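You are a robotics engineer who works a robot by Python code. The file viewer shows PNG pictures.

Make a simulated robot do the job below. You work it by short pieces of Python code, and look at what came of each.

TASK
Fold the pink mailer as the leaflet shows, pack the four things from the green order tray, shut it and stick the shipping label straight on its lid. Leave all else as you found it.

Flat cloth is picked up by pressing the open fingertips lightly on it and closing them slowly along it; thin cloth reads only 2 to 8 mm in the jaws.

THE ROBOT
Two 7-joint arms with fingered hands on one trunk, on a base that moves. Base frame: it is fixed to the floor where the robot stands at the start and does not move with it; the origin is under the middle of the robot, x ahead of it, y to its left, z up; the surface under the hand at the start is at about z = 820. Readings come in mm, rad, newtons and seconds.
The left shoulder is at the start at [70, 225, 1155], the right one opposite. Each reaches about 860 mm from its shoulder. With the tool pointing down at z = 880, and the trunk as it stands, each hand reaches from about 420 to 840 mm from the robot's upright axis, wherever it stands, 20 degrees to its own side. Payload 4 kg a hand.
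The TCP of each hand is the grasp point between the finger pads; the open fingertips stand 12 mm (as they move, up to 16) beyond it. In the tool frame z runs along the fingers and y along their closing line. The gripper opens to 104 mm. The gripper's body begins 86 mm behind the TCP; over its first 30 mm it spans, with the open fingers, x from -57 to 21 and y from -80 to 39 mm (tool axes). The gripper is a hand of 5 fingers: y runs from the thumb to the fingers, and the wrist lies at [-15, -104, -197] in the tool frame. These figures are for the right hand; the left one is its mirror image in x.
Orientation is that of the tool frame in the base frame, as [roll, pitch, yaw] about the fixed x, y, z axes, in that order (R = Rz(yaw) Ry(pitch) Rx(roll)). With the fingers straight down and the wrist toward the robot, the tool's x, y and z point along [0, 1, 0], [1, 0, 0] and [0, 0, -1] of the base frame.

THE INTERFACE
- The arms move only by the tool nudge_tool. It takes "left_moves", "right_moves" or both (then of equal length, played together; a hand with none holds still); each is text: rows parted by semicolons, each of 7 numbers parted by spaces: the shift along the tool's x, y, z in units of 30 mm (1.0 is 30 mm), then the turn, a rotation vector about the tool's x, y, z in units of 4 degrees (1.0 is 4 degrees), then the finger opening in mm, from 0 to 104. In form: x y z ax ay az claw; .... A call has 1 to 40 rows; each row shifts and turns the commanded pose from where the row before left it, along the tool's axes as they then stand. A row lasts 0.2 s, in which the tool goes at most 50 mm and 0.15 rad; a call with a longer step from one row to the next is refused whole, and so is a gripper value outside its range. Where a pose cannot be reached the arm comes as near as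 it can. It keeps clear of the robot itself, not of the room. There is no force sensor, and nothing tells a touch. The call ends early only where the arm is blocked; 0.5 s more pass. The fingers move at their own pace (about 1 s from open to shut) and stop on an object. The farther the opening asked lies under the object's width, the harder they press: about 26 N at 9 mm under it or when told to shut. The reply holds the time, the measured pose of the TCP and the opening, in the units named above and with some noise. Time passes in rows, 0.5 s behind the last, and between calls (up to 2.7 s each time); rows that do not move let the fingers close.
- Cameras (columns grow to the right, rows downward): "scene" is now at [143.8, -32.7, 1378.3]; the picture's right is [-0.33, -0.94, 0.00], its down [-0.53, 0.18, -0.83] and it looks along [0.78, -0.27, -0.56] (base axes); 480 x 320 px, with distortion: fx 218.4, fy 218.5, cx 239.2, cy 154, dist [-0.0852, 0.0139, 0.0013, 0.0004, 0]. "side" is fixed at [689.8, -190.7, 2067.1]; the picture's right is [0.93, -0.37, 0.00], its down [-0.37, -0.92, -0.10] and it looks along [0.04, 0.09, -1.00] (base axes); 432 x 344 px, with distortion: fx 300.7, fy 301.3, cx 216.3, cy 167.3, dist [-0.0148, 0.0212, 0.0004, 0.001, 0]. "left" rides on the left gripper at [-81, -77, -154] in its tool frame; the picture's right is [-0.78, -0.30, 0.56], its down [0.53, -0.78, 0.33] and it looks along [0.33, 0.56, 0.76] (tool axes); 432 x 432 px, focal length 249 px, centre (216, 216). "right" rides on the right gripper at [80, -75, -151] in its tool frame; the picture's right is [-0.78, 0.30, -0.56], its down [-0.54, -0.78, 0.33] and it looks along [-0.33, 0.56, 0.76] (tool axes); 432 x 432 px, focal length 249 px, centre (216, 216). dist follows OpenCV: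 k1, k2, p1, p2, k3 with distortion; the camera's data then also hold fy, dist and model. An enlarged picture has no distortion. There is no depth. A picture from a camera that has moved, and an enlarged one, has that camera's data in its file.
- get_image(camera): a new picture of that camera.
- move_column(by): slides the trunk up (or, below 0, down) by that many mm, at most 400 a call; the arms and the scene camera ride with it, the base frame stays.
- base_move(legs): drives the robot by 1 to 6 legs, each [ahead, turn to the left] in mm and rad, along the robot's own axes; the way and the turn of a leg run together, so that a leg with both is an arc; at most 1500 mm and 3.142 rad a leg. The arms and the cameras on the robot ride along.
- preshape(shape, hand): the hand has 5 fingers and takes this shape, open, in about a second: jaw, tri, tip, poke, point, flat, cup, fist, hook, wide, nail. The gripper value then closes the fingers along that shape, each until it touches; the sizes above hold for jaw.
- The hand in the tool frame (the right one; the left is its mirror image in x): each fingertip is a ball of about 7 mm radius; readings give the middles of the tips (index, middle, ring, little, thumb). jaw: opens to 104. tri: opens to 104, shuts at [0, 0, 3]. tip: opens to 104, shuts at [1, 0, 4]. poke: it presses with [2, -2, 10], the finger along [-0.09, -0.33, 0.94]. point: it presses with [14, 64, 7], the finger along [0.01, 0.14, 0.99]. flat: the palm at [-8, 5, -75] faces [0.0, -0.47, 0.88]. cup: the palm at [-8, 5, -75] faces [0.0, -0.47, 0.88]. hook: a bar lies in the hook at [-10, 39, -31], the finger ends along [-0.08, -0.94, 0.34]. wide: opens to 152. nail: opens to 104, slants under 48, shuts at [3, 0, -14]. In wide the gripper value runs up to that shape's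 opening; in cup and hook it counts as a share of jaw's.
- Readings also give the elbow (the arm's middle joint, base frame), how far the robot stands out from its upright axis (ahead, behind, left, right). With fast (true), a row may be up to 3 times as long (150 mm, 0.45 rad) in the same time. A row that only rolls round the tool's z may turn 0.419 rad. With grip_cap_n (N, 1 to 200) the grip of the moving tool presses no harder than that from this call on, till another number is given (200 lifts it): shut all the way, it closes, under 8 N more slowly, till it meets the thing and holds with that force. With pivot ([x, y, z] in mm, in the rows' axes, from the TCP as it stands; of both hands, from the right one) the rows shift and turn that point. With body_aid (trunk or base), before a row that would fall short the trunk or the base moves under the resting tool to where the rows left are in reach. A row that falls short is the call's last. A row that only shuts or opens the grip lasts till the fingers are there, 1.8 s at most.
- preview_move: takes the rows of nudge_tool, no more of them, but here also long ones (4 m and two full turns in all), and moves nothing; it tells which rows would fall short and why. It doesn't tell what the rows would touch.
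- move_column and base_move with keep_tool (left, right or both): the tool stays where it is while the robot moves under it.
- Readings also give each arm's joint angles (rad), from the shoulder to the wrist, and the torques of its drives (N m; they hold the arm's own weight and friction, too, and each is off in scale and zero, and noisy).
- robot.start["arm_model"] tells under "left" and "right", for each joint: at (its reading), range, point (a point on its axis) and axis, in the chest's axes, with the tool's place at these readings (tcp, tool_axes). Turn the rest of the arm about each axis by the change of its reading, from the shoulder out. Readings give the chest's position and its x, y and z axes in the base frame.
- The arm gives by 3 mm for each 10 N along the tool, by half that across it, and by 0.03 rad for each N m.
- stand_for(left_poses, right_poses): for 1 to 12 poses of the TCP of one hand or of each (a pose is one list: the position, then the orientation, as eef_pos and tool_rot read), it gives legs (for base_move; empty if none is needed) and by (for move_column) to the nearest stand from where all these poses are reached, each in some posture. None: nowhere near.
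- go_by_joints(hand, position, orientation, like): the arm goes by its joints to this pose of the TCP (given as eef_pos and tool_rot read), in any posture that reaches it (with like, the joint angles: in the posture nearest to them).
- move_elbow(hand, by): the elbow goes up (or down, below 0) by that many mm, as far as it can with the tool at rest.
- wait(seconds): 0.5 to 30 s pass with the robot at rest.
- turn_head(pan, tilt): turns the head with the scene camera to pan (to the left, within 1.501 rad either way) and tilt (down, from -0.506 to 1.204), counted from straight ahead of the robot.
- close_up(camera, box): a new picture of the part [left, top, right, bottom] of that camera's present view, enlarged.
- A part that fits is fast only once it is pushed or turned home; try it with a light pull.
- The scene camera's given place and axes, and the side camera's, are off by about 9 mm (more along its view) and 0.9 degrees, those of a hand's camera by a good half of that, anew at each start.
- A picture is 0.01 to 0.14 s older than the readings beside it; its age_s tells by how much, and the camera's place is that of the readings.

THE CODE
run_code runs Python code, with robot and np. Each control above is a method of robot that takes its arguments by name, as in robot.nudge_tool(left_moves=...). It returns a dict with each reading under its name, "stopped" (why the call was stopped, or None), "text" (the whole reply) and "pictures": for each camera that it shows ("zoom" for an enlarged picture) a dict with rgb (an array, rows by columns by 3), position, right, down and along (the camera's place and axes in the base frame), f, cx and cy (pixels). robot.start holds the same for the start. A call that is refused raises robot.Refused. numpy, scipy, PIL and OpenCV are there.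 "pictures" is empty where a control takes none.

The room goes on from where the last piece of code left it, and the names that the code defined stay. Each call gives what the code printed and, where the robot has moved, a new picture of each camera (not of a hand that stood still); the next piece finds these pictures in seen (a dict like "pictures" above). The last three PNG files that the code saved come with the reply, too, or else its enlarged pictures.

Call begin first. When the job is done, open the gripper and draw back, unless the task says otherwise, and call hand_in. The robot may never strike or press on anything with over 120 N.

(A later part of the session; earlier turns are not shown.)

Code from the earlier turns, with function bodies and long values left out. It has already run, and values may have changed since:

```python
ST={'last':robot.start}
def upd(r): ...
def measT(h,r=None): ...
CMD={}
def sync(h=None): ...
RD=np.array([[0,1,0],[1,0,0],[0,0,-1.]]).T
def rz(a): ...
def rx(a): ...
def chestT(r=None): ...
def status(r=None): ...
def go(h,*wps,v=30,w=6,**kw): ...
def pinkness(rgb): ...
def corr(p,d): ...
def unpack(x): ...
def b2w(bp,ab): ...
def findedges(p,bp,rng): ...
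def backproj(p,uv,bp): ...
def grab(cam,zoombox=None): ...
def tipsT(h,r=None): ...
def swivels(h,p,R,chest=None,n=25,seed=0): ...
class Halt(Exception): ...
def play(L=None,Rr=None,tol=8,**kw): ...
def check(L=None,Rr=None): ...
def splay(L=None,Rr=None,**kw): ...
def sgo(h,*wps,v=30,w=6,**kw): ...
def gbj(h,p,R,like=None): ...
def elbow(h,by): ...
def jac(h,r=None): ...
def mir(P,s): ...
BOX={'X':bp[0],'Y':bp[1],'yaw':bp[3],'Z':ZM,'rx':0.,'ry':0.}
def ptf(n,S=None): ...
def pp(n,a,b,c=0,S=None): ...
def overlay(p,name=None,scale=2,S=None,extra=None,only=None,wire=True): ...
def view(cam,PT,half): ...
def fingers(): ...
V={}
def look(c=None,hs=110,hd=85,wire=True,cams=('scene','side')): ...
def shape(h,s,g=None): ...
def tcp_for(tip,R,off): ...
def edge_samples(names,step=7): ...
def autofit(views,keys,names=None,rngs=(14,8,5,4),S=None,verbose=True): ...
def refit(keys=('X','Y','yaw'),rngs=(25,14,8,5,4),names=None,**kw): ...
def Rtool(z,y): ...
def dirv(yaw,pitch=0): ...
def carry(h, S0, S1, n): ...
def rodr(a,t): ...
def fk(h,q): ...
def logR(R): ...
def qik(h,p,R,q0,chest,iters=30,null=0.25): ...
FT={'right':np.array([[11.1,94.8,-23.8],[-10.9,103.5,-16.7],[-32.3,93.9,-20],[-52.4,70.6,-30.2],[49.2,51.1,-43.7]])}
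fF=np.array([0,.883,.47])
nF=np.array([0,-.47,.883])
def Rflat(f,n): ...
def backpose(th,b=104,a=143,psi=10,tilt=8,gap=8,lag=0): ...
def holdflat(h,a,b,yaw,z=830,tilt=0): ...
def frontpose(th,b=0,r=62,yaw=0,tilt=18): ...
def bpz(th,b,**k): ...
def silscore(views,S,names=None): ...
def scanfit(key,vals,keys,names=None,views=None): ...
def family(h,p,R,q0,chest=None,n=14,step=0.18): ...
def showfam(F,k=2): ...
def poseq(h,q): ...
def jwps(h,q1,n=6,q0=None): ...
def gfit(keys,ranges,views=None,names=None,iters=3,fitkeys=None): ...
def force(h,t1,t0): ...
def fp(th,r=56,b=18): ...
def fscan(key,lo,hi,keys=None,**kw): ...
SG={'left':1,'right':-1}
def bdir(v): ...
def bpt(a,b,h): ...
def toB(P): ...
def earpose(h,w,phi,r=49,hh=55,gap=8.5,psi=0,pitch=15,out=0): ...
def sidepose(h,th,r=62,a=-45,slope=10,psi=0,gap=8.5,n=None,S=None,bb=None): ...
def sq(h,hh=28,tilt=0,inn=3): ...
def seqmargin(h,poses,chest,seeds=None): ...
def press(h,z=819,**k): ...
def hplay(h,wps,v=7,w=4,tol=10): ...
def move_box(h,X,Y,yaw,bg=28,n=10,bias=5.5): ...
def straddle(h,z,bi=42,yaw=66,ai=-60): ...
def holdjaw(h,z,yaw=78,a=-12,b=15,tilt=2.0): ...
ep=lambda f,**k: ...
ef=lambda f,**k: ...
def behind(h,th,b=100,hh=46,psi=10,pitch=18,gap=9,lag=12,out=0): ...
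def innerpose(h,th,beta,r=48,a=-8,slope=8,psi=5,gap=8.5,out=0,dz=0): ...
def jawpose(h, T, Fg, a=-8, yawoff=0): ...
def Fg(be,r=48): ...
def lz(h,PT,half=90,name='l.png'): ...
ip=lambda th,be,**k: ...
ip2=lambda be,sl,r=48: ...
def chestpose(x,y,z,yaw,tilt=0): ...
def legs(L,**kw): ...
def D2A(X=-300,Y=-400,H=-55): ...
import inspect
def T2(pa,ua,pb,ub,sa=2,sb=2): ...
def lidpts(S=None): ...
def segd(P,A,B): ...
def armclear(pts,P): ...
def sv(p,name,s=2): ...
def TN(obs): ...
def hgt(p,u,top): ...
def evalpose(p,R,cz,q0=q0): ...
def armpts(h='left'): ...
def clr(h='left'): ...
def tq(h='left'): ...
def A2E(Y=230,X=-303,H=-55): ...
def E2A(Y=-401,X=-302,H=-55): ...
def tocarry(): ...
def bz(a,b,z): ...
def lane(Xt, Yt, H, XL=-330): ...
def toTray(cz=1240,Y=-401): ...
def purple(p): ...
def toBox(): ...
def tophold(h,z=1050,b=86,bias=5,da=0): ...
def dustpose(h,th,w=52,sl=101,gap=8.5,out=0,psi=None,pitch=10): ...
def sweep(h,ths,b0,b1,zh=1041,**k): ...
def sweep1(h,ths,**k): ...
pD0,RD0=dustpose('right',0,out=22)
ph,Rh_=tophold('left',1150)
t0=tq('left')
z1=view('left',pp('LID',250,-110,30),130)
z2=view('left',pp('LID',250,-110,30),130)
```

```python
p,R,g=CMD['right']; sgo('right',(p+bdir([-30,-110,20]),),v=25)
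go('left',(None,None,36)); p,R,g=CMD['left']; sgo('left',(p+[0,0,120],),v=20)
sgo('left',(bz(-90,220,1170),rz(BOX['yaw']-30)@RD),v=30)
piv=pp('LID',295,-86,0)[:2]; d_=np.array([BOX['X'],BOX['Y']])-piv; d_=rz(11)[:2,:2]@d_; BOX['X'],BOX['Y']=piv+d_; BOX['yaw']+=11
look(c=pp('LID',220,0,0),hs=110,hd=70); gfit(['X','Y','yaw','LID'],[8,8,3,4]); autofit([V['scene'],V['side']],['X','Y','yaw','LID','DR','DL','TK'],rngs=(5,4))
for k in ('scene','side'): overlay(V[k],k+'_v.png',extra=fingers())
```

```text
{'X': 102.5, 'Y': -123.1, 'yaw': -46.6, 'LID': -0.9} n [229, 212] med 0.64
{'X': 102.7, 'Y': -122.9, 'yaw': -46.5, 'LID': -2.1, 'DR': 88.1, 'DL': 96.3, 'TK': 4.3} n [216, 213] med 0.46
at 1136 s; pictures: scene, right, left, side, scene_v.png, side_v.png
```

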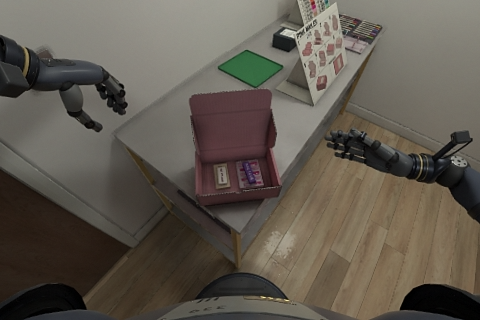

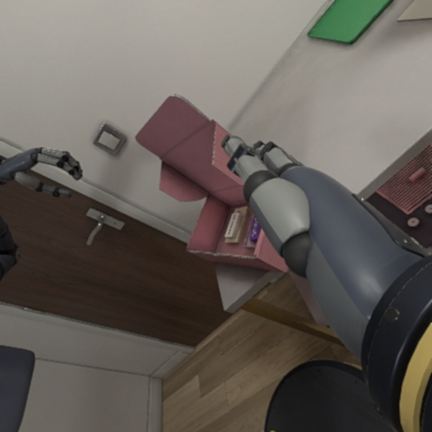

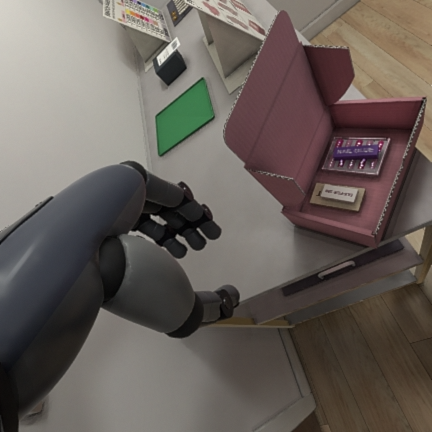

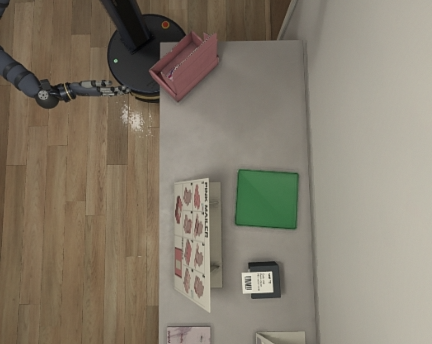

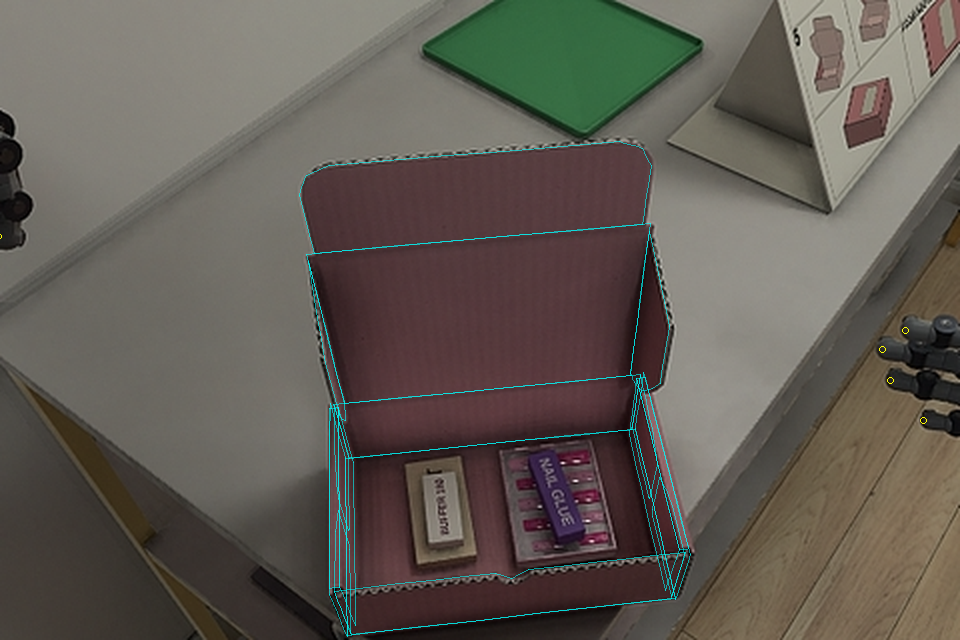

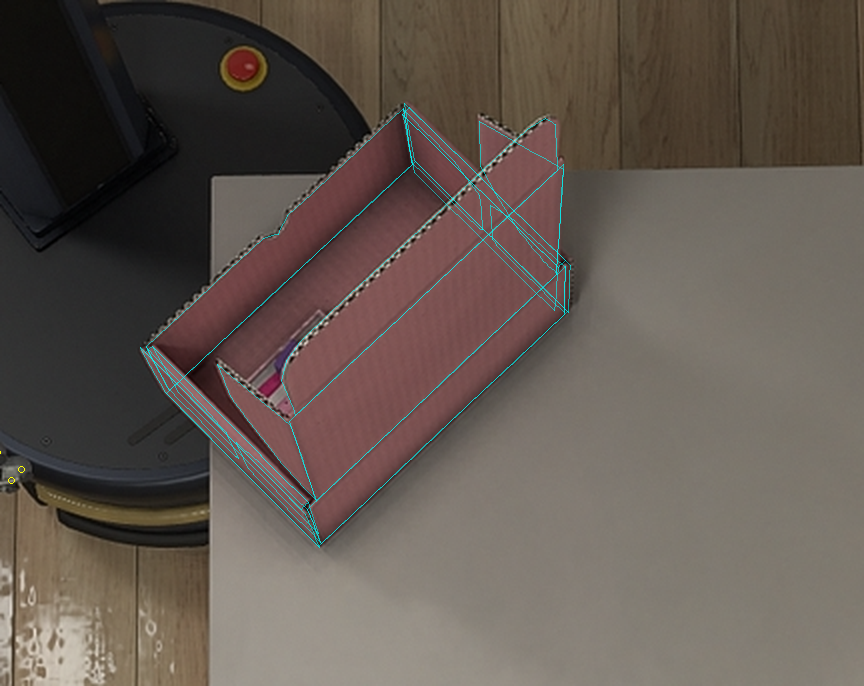

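```python
BOX['TK']=2; BOX['LID']=-1.2; BOX['DL']=95
def wallhold(h,z=874,a=-48,bias=5,roll=14,S=None):
    S=S or BOX; s=SG[h]; p=pp('base',a,s*117.8,0,S); p[2]=z
    return p,rz(S['yaw']-s*(90+bias))@rx(s*roll)@RD
def paddle(th,ph,tilt,press=0,b=-20,hd=30,back=55,h='right',S=None,pt=None):
    S=dict(S or BOX); S['LID']=ph; S['TK']=th
    P=pp('TK',368,b,0,S) if pt is None else pt(S)
    n=bdir([np.sin(np.radians(tilt)),0,-np.cos(np.radians(tilt))])
    f=bdir([np.cos(np.radians(hd))*np.cos(np.radians(tilt)),np.sin(np.radians(hd)),np.cos(np.radians(hd))*np.sin(np.radians(tilt))])
    R=Rflat(f,n); off=FT[h][1]-back*fF+3.5*nF
    return tcp_for(P+n*press,R,off),R
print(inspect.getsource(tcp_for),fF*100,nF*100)
c,C=chestT(); Sg=dict(BOX,X=128,Y=-132,yaw=-53.5)
seq_=[paddle(0,0,-30,S=Sg),paddle(0,15,-30,S=Sg),paddle(10,14,10,S=Sg),paddle(60,7,22,S=Sg),paddle(102,5,28,S=Sg)]
m,qs,ms=seqmargin('right',seq_,(c,C),[np.array(ST['last']['right_joint angles'])]); print(np.round(ms,2)); 
for q in qs: pts=c+fk('right',q)[2]@C.T; print(np.round(q,1),np.round(toB(pts[3])),np.round(toB(pts[5])))
m,qs,ms=seqmargin('left',[wallhold('left',960),wallhold('left'),wallhold('left',S=Sg)],(c,C),[np.array(ST['last']['left_joint angles'])]); print(np.round(ms,2),np.round(qs[-1],1))
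p,R=wallhold('left',930)
sgo('left',(p+bdir([-30,30,120]),R,34),(p,),v=25); status(); print(toB(tipsT('left')))
look(c=pp('base',0,60,100),hs=110,hd=70,cams=('scene',)); z2=view('left',pp('base',-30,118,73),130); overlay(z2,'b.png',extra=fingers())
```

```text
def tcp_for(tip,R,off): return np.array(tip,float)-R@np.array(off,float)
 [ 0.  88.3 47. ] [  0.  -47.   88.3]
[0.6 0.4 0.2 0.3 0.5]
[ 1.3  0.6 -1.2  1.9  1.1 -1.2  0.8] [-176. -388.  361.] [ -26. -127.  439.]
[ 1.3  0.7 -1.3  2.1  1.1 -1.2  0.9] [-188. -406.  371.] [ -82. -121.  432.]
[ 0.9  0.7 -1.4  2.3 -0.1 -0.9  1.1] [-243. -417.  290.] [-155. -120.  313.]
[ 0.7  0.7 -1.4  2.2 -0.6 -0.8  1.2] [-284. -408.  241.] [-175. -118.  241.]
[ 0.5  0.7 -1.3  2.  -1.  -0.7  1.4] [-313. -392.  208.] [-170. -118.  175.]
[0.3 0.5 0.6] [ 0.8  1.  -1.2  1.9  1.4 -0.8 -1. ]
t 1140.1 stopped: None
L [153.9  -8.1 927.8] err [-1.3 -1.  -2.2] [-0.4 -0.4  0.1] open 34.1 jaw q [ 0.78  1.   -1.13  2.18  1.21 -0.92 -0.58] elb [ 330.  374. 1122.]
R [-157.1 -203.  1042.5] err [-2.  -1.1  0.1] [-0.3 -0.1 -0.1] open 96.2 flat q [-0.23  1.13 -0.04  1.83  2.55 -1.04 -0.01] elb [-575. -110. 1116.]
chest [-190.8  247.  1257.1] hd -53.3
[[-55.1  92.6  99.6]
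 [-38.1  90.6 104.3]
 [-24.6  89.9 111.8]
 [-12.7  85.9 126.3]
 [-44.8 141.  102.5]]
at 1140 s; pictures: scene, left, side, scene_v.png, b.png
```

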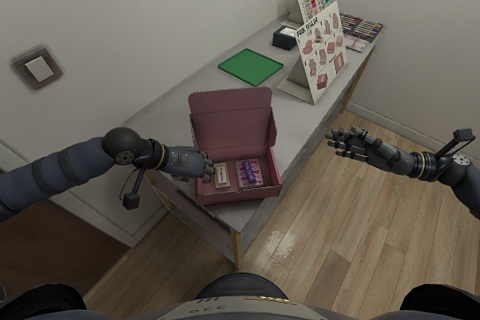

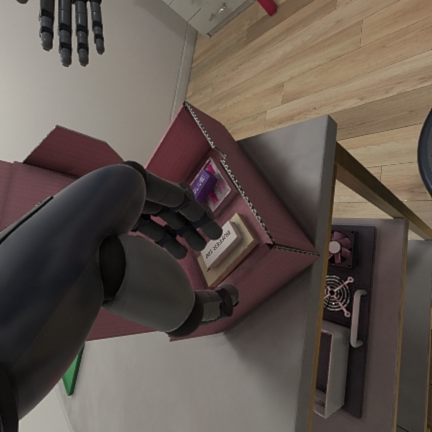

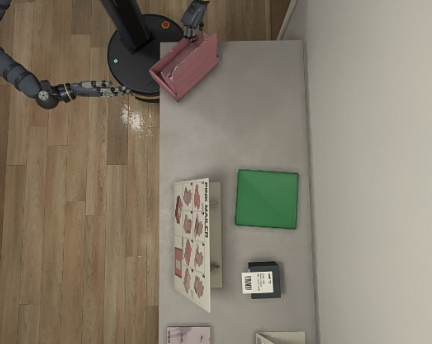

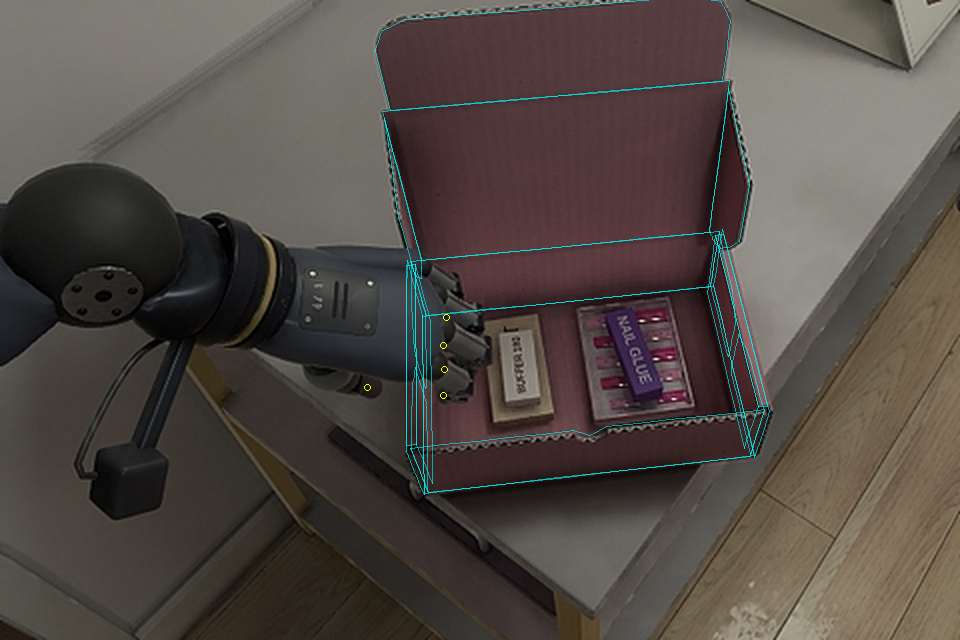

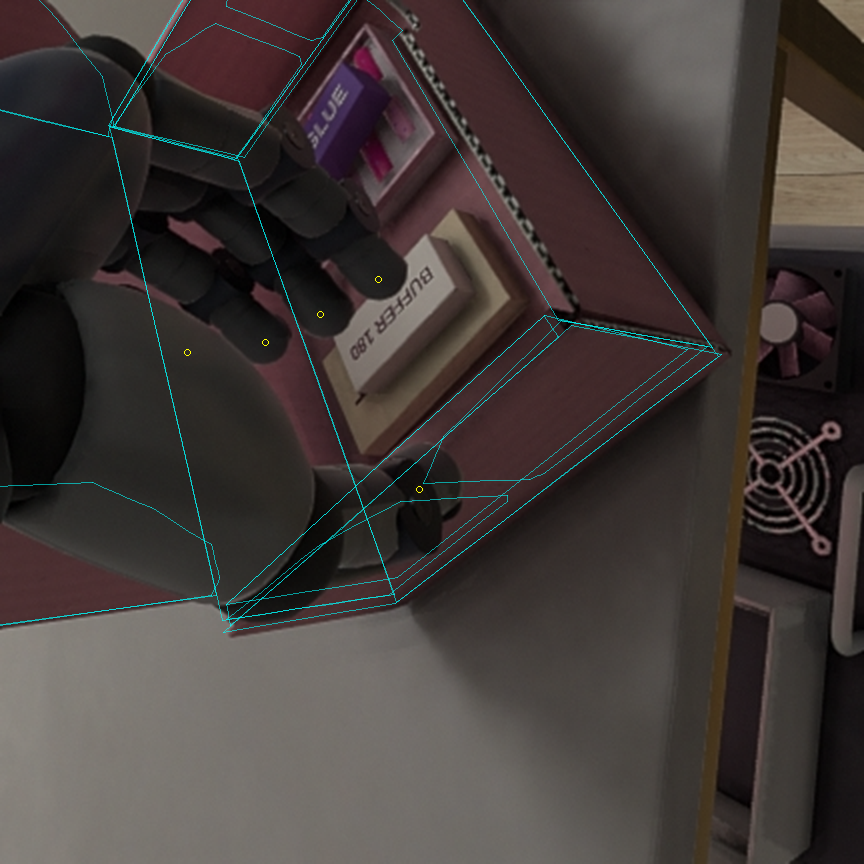

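```python
sgo('left',wallhold('left',872),v=10); go('left',(None,None,0),grip_cap_n=14); print(ST['last']['left_opening'],toB(tipsT('left')))
Sh=dict(BOX); Sh.update(X=130,Y=-133,yaw=-53.5); splay(carry('left',BOX,Sh,8),None); BOX.update(Sh)
look(c=pp('LID',220,0,0),hs=110,hd=70); gfit(['X','Y','yaw','LID'],[8,8,4,3]); status()
```

```text
5.6 [[-51.4 109.1  41.4]
 [-34.9 107.4  46.9]
 [-18.7 109.8  52.7]
 [ -9.2 106.4  69.4]
 [-43.2 131.8  42.8]]
{'X': 131.6, 'Y': -134.9, 'yaw': -52.5, 'LID': -1.8} n [246, 213] med 0.58
t 1145.6 stopped: None
L [196.2 -27.3 870.5] err [ 0.1 -3.  -1.5] [-0.2 -0.3  0.1] open 3.4 jaw q [ 0.76  0.94 -1.17  1.9   1.43 -0.86 -1.01] elb [ 327.  359. 1112.]
R [-157.1 -203.1 1042.5] err [-1.9 -1.2  0.1] [-0.2 -0.2 -0.1] open 96.2 flat q [-0.23  1.13 -0.04  1.83  2.55 -1.04 -0.01] elb [-575. -110. 1116.]
chest [-190.8  246.8 1257.1] hd -53.3
at 1146 s; pictures: scene, left, side, scene_v.png, side_v.png
```

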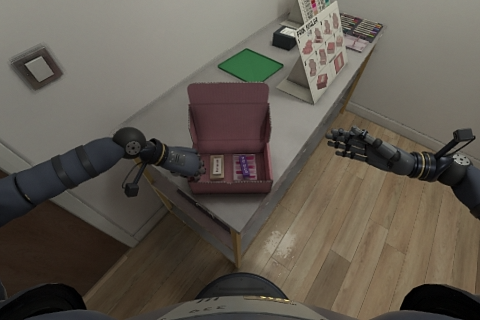

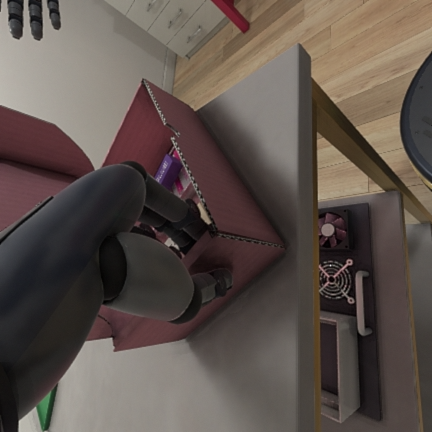

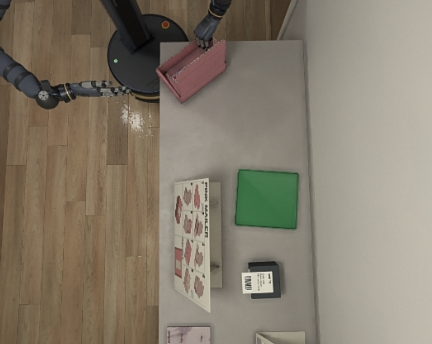

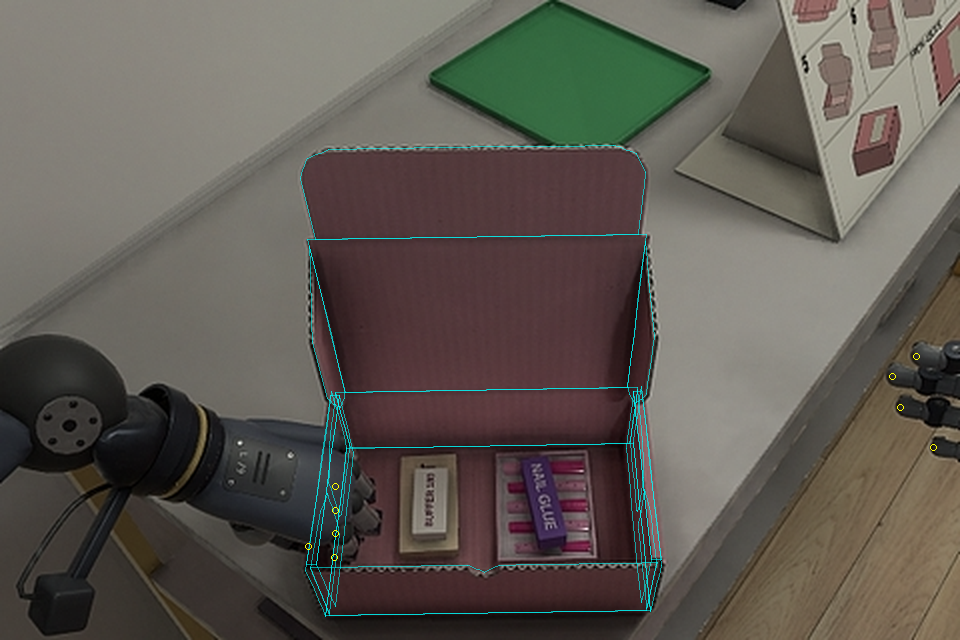

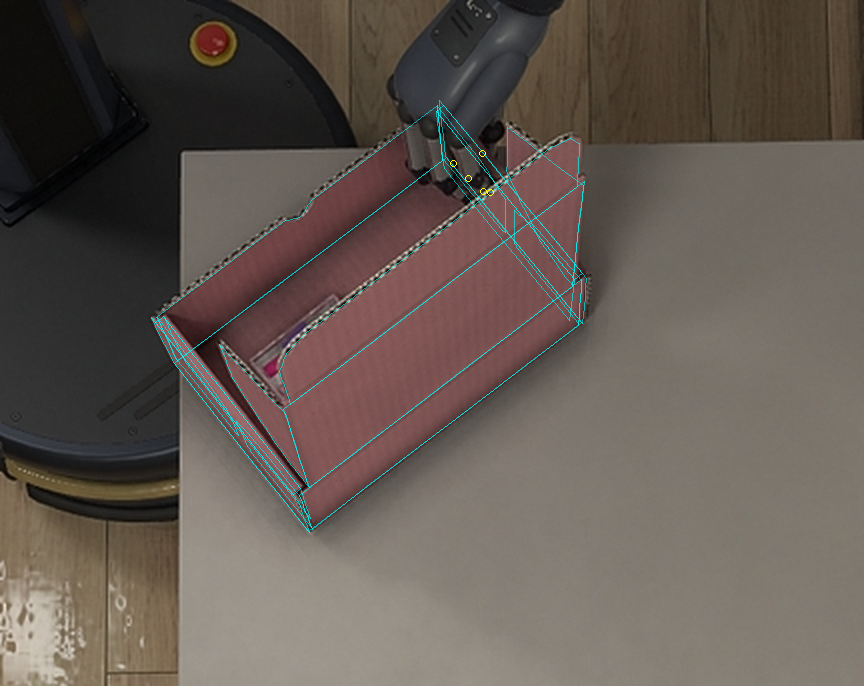

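```python
sync('right')
p,R=paddle(0,-2,-30,press=-30)
sgo('right',(bz(0,-230,1170),),(p+bdir([0,-40,25]),R),(p,),v=25,w=6); status(); print(toB(tipsT('right')))
t0=tq('right')
sgo('right',paddle(1,-1,-30,press=-3),v=7)
P=[(*paddle(2,ph,-30,press=0),CMD['right'][2]) for ph in np.linspace(0,14,7)]
splay(None,P); status(); print(force('right',tq('right'),t0))
BOX['LID']=14; BOX['TK']=3
look(c=pp('LID',260,0,0),hs=120,hd=70); z2=view('right',pp('TK',368,-20,0),170); overlay(z2,'b.png',extra=fingers())
```

```text
t 1150.5 stopped: None
L [195.9 -27.1 870.4] err [-0.2 -2.7 -1.6] [-0.2 -0.3  0.1] open 2.9 jaw q [ 0.76  0.94 -1.17  1.9   1.43 -0.85 -1.01] elb [ 327.  356. 1113.]
R [ 139.5 -182.8 1100.9] err [ 0.3  2.8 -1.6] [0.  0.3 0.2] open 96.2 flat q [ 1.24  0.48 -1.07  1.82  1.07 -1.32  0.81] elb [-264. -256. 1171.]
chest [-191.2  247.8 1259.6] hd -53.3
[[125.4  24.1 306.8]
 [144.3  10.1 297.4]
 [147.3 -13.5 295.6]
 [137.5 -45.  300.7]
 [ 79.9  27.4 335.2]]
t 1153.7 stopped: None
L [196.8 -27.3 869.2] err [ 0.6 -3.  -2.8] [-0.2 -0.3  0.1] open 2.9 jaw q [ 0.76  0.94 -1.17  1.9   1.43 -0.85 -1.01] elb [ 326.  358. 1108.]
R [  93.  -122.2 1070.3] err [0.9 1.8 0.4] [-0.1 -0.3 -0. ] open 0.0 flat q [ 1.15  0.56 -1.11  2.11  0.95 -1.35  1.01] elb [-297. -256. 1148.]
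chest [-189.9  247.8 1257.3] hd -53.3
[ 0.3 -0.4  6.4]
at 1154 s; pictures: scene, right, side, scene_v.png, side_v.png, b.png
```

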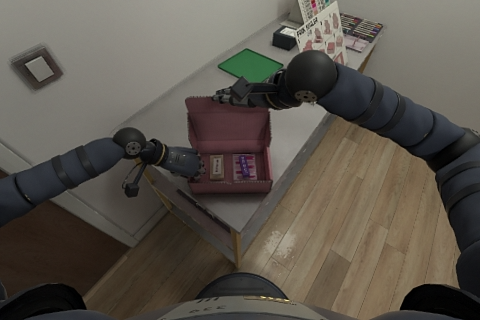

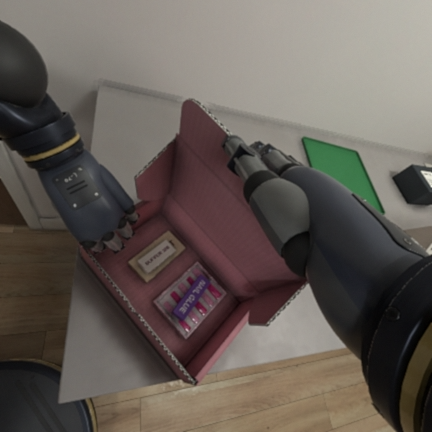

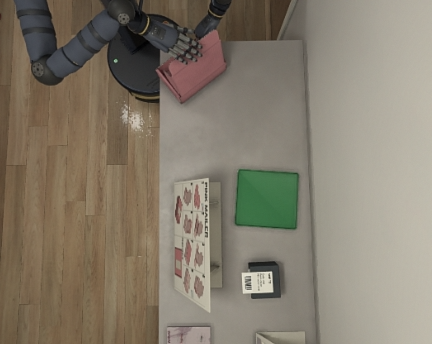

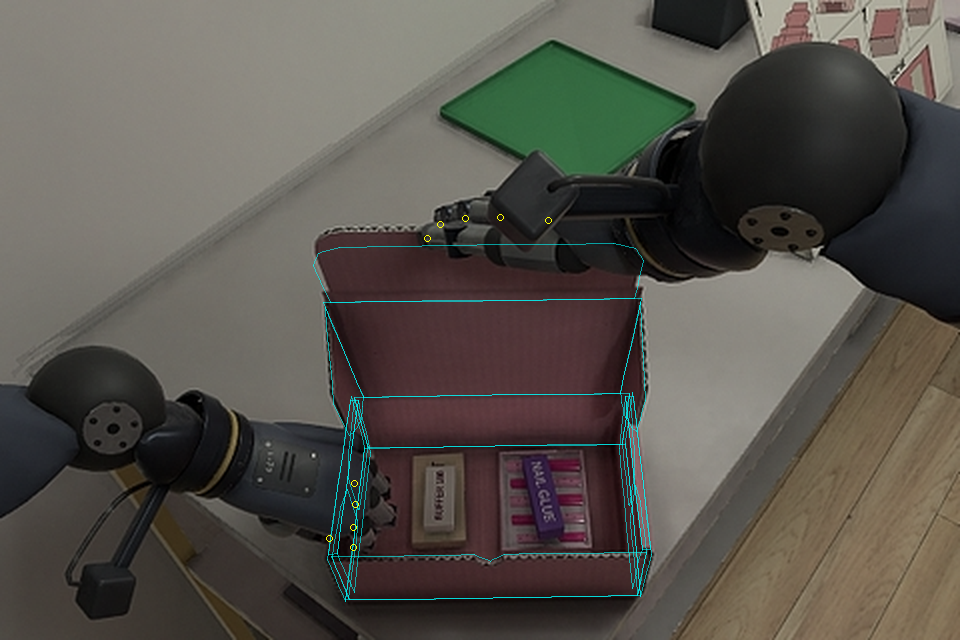

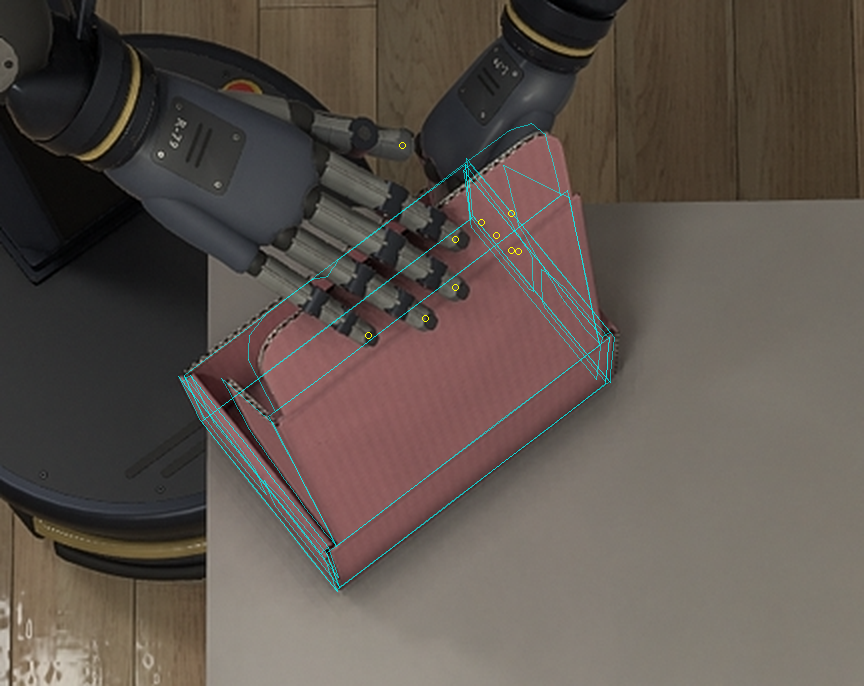

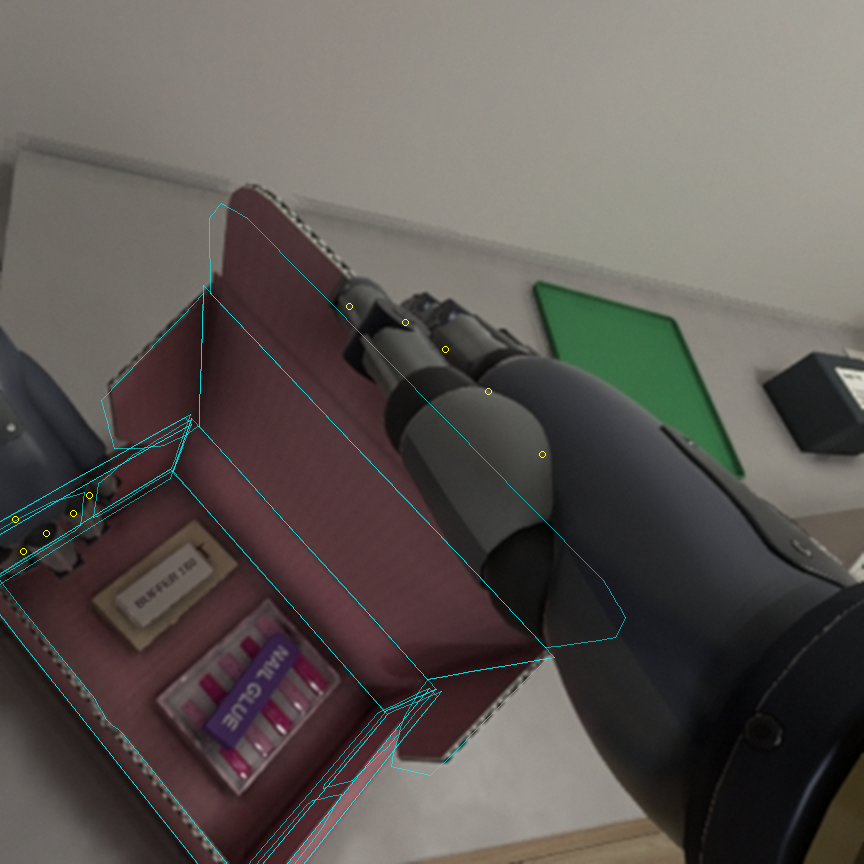

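```python
BOX['LID']=11; autofit([V['scene'],V['side'],z2],['LID','TK'],rngs=(6,4))
P_=pp('TK',368,-20,0); pm,Rm=measT('right'); off_=Rm.T@(P_-pm); print(off_,(FT['right'][1]-off_)@fF,(off_-FT['right'][1])@nF)
bk=float((FT['right'][1]-off_)@fF)
g=CMD['right'][2]
P=[(*paddle(th,ph,tl,press=pr,back=bk),g) for th,ph,tl,pr in zip(np.linspace(3,8,9),np.linspace(12,14,9),np.linspace(-27,4,9),np.linspace(0,2,9))]
splay(None,P); print(force('right',tq('right'),t0))
P=[(*paddle(th,ph,tl,press=pr,back=bk),g) for th,ph,tl,pr in zip(np.linspace(12,42,8),np.linspace(13.5,9,8),np.linspace(6,16,8),np.linspace(3,6,8))]
splay(None,P,tol=12); status(); print(force('right',tq('right'),t0))
BOX['LID']=9; BOX['TK']=42
look(c=pp('LID',260,0,0),hs=120,hd=70); z2=view('right',pp('TK',330,-20,0),170); overlay(z2,'b.png',extra=fingers())
```

```text
{'LID': 10.8, 'TK': 3.0} n [214, 176, 104] med 0.7
[-16.9  62.9 -42.5] 47.98249516158227 -3.715686226033153
[ 9.1 -4.1  4.5]
t 1158.1 stopped: None
L [196.  -26.8 871.1] err [-0.1 -2.5 -0.9] [-0.3 -0.4  0.2] open 2.9 jaw q [ 0.76  0.94 -1.17  1.9   1.43 -0.86 -1.01] elb [ 326.  358. 1108.]
R [ 101.  -136.2 1018.1] err [0.8 4.2 4.6] [-0.5 -1.1  0.4] open 0.0 flat q [ 0.75  0.66 -1.36  2.26 -0.4  -1.02  1.15] elb [-367. -205. 1061.]
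chest [-191.7  248.4 1256.4] hd -53.3
[15.4 -4.8 12.4]
at 1158 s; pictures: scene, right, side, scene_v.png, side_v.png, b.png
```

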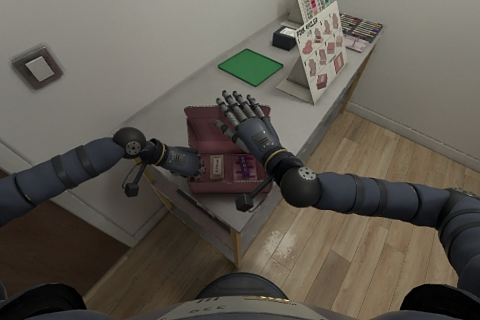

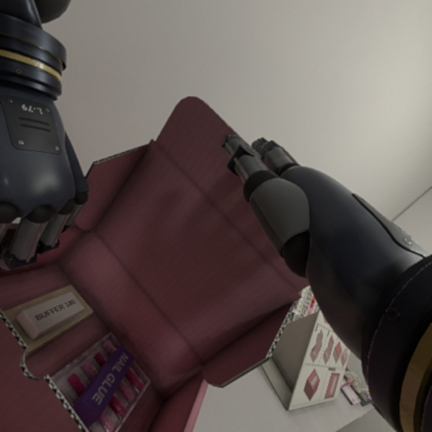

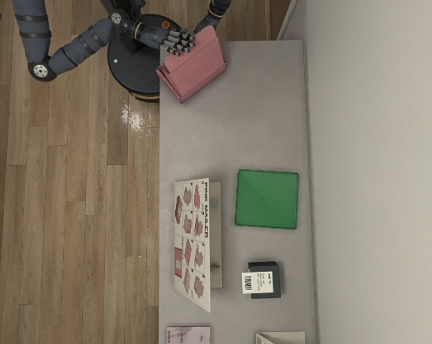

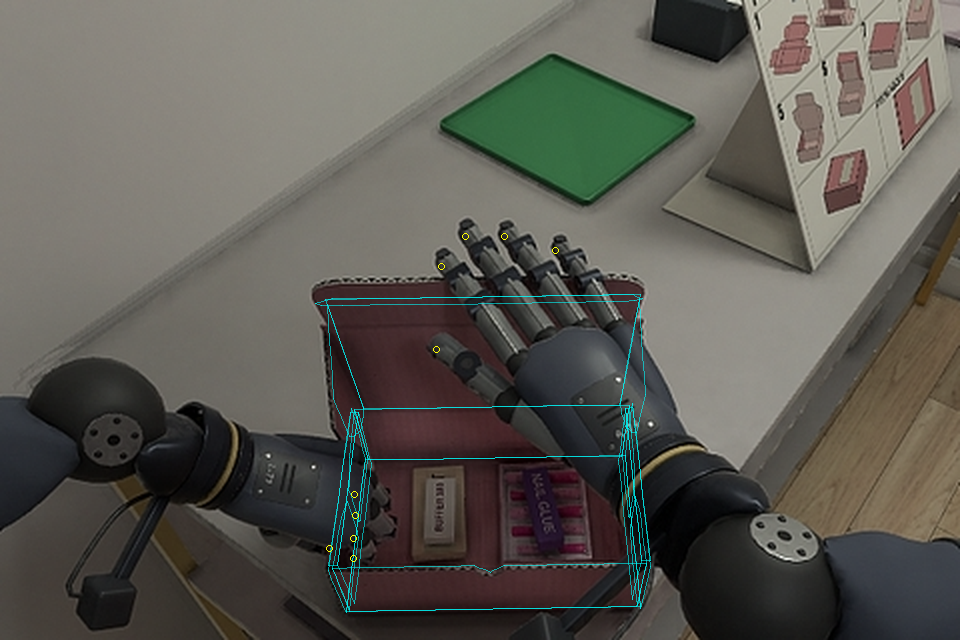

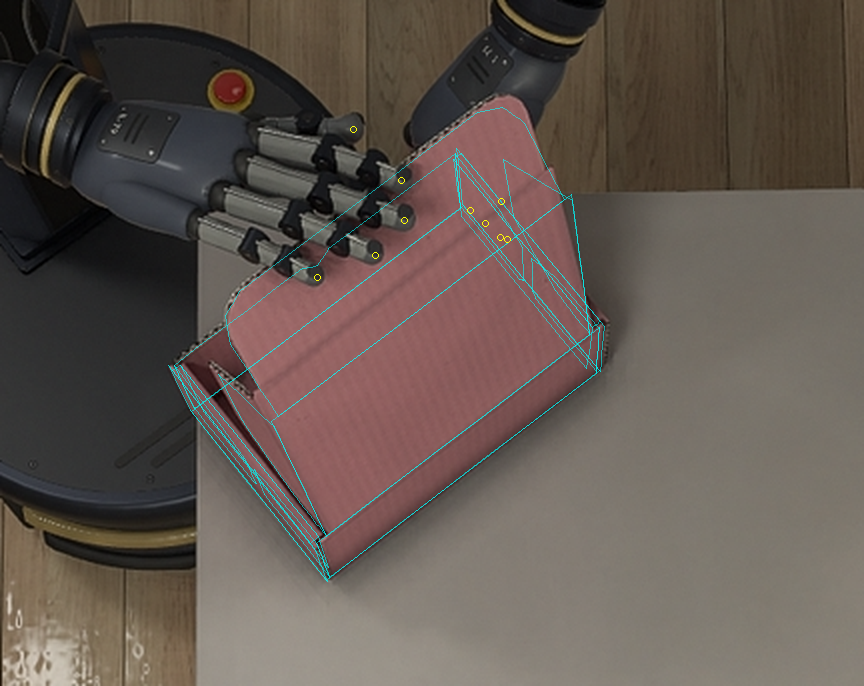

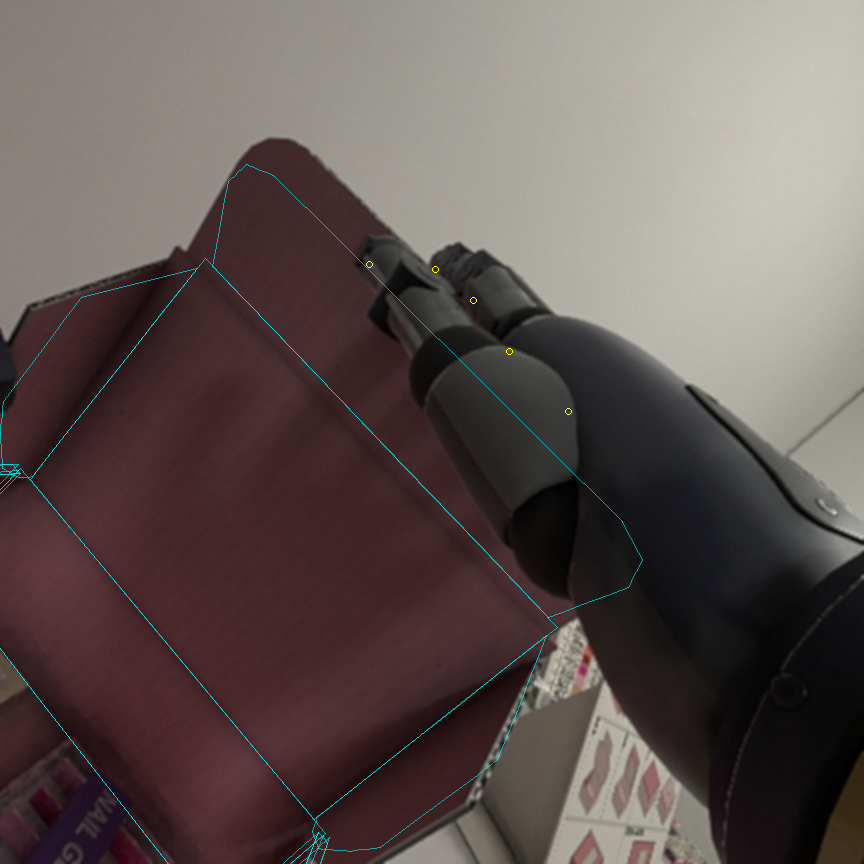

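```python
def fit2(views,keys=('LID','TK'),ranges=((0,30),(0,110)),n=(16,23)):
    best=(-1e9,)
    for a in np.linspace(*ranges[0],n[0]):
        for b in np.linspace(*ranges[1],n[1]):
            S=dict(BOX); S[keys[0]]=a; S[keys[1]]=b; s=silscore(views,S)
            if s>best[0]: best=(s,a,b)
    BOX[keys[0]],BOX[keys[1]]=best[1:]; autofit(views,list(keys),rngs=(6,4))
BOX['LID']=16; BOX['TK']=18; autofit([V['scene'],V['side'],z2],['LID','TK'],rngs=(8,6,4))
P_=pp('TK',368,-20,0); pm,Rm=measT('right'); off_=Rm.T@(P_-pm); print(toB(P_),(FT['right'][1]-off_)@fF,(off_-FT['right'][1])@nF)
for k in ('scene','side'): overlay(V[k],k+'_v.png',extra=fingers())
```

```text
{'LID': 15.1, 'TK': 13.2} n [151, 181, 40] med 0.7
[  7. -20. 278.] 39.328741389770514 -8.12185154801024
at 1158 s; pictures: scene_v.png, side_v.png
```

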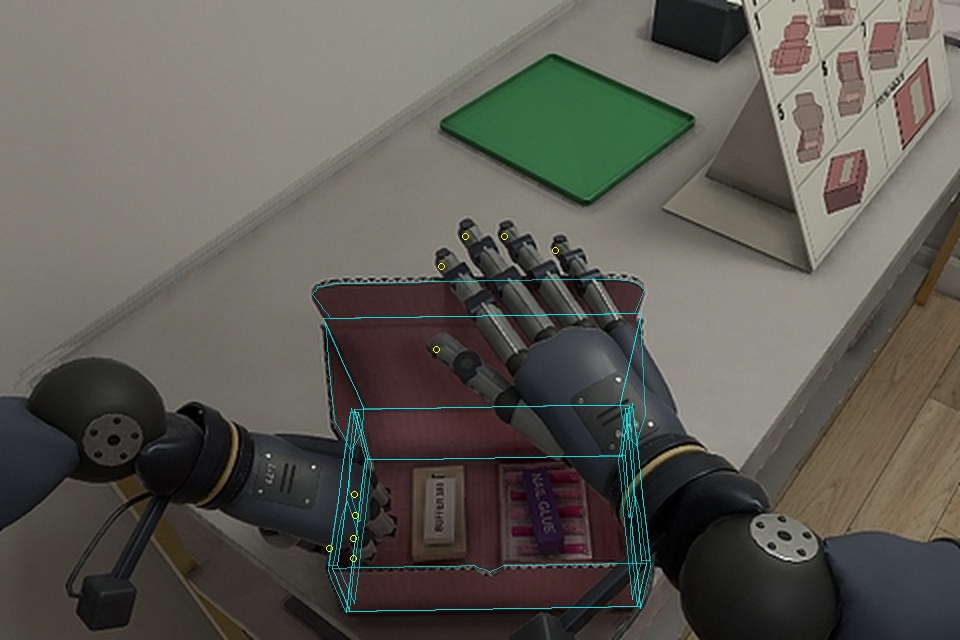

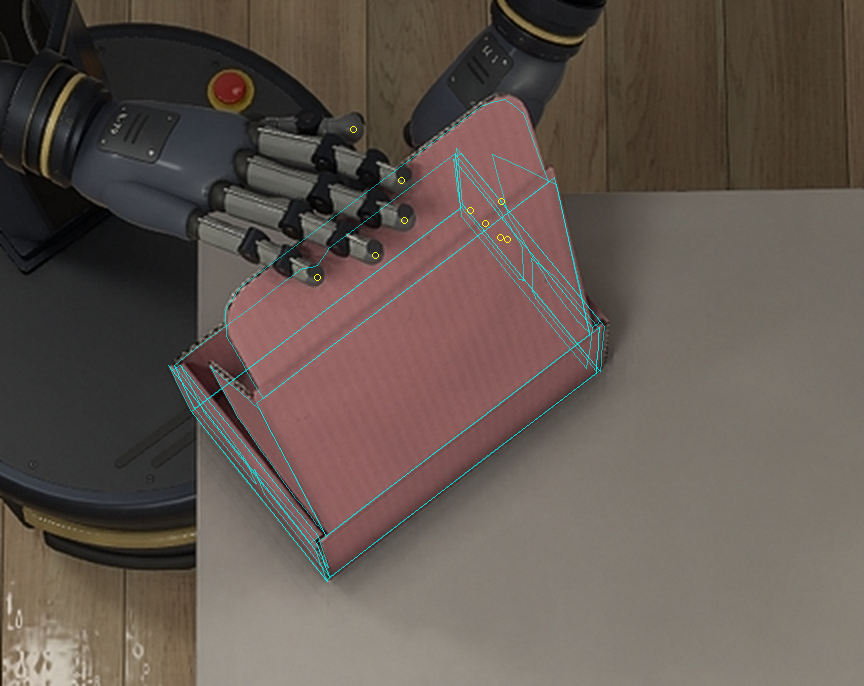

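```python
P=[(*paddle(th,ph,tl,press=pr,back=bk),g) for th,ph,tl,pr in zip(np.linspace(46,68,7),np.linspace(8.5,6,7),np.linspace(16,19,7),np.linspace(6,8,7))]
splay(None,P,tol=14); status(); print(force('right',tq('right'),t0))
look(c=pp('LID',260,0,0),hs=120,hd=70); z2=view('right',pp('TK',330,-20,0),170); fit2([V['scene'],V['side']])
P_=pp('TK',368,-20,0); pm,Rm=measT('right'); off_=Rm.T@(P_-pm); print(toB(P_),(FT['right'][1]-off_)@fF,(off_-FT['right'][1])@nF)
for k in ('scene','side'): overlay(V[k],k+'_v.png',extra=fingers())
overlay(z2,'b.png',extra=fingers())
```

```text
t 1160.0 stopped: None
L [196.  -26.8 870.8] err [-0.1 -2.5 -1.2] [-0.2 -0.3  0.1] open 3.2 jaw q [ 0.76  0.94 -1.17  1.9   1.42 -0.86 -1.01] elb [ 326.  358. 1108.]
R [  99.5 -136.8  988.8] err [-0.4  3.3  1. ] [-0.3 -0.4  0.4] open 95.9 flat q [ 0.67  0.66 -1.37  2.2  -0.56 -0.96  1.2 ] elb [-375. -192. 1046.]
chest [-190.6  247.3 1255.7] hd -53.3
[16.8 -5.7  3.2]
{'LID': 3.7, 'TK': 54.8} n [179, 174] med 0.5
[ 10.5 -20.  258.5] 30.420403493063425 -14.06930442717418
at 1160 s; pictures: scene, right, side, scene_v.png, side_v.png, b.png
```

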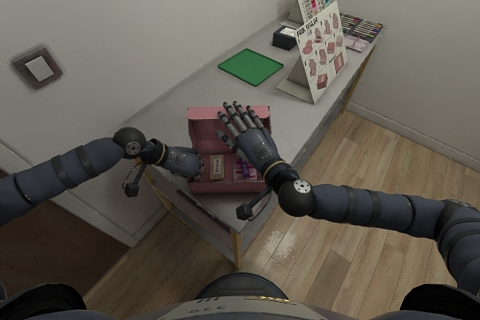

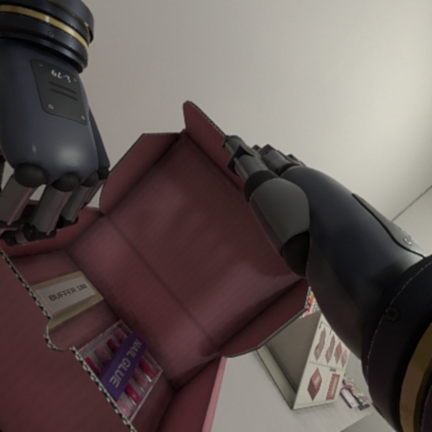

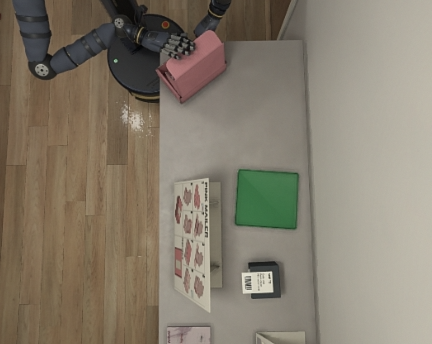

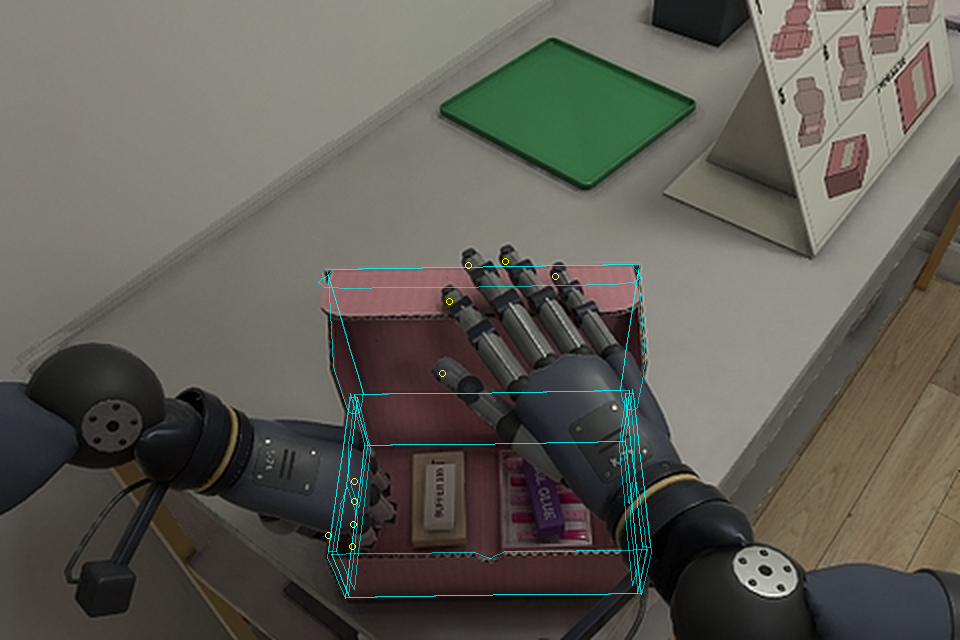

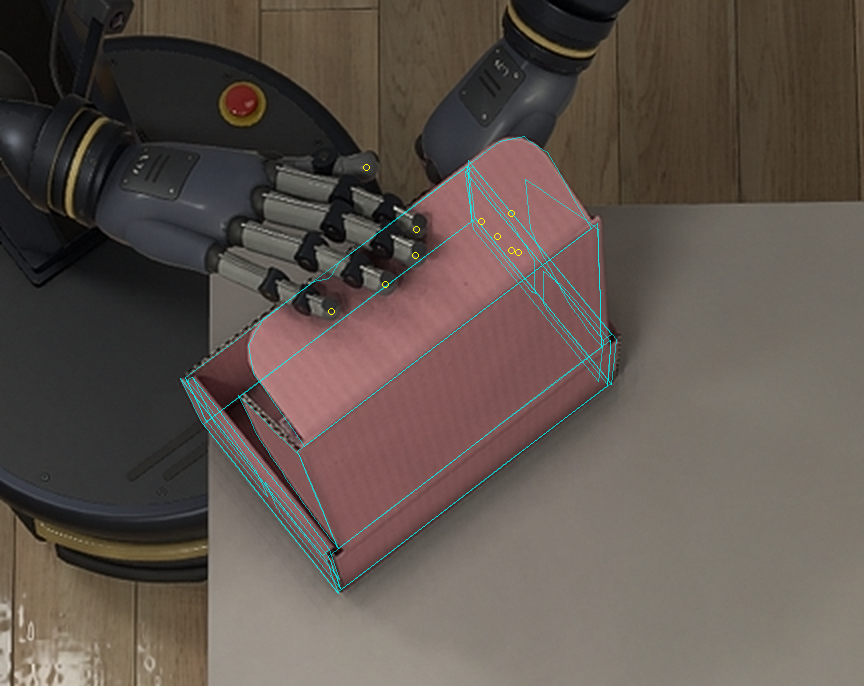

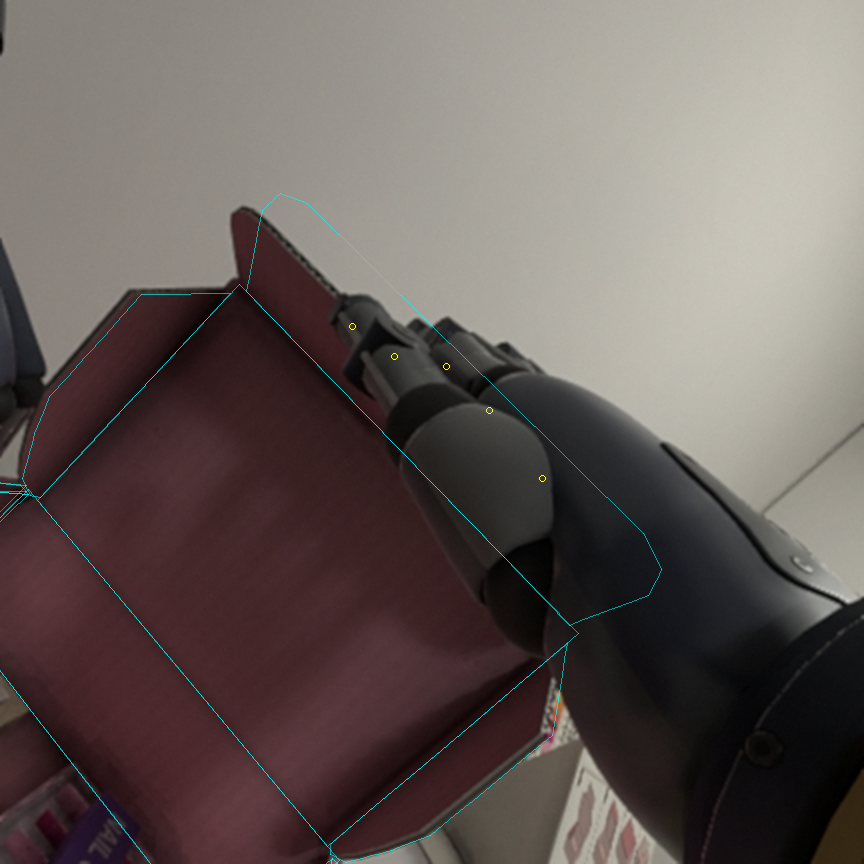

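```python
BOX['TK']=68; BOX['LID']=3.5; autofit([V['scene'],V['side'],z2],['LID','TK'],rngs=(6,4))
P=[(*paddle(th,ph,tl,press=pr,back=bk),g) for th,ph,tl,pr in zip(np.linspace(72,99,7),np.linspace(6,7,7),np.linspace(20,28,7),np.linspace(8,7,7))]
splay(None,P,tol=14); BOX['TK']=99; BOX['LID']=5
look(c=pp('LID',260,0,0),hs=120,hd=70,cams=('scene',)); z2=view('right',pp('TK',330,-20,0),170); overlay(z2,'a.png',extra=fingers())
P=[(*paddle(th,ph,tl,press=pr,back=bk),g) for th,ph,tl,pr in zip(np.linspace(92,55,7),np.linspace(6,2,7),np.linspace(26,14,7),np.linspace(5,-6,7))]
splay(None,P,tol=14); p,R,_=CMD['right']; sgo('right',(p+[0,0,40],),(p+bdir([-30,-170,60]),),v=25)
BOX['TK']=62; BOX['LID']=1
look(c=pp('LID',260,0,0),hs=120,hd=70); z3=view('right',pp('TK',330,-20,0),170); autofit([V['scene'],V['side'],z3],['LID','TK','X','Y','yaw'],rngs=(8,6,4))
overlay(V['scene'],'scene_v2.png',extra=fingers()); overlay(z3,'b.png'); overlay(z2,'a.png',S=dict(BOX,TK=99,LID=5))
```

```text
{'LID': 3.7, 'TK': 71.7} n [178, 159, 31] med 0.5
{'LID': -0.7, 'TK': 66.3, 'X': 131.5, 'Y': -135.9, 'yaw': -52.1} n [252, 186, 119] med 0.48
at 1167 s; pictures: scene, right, side, scene_v2.png, b.png, a.png
```

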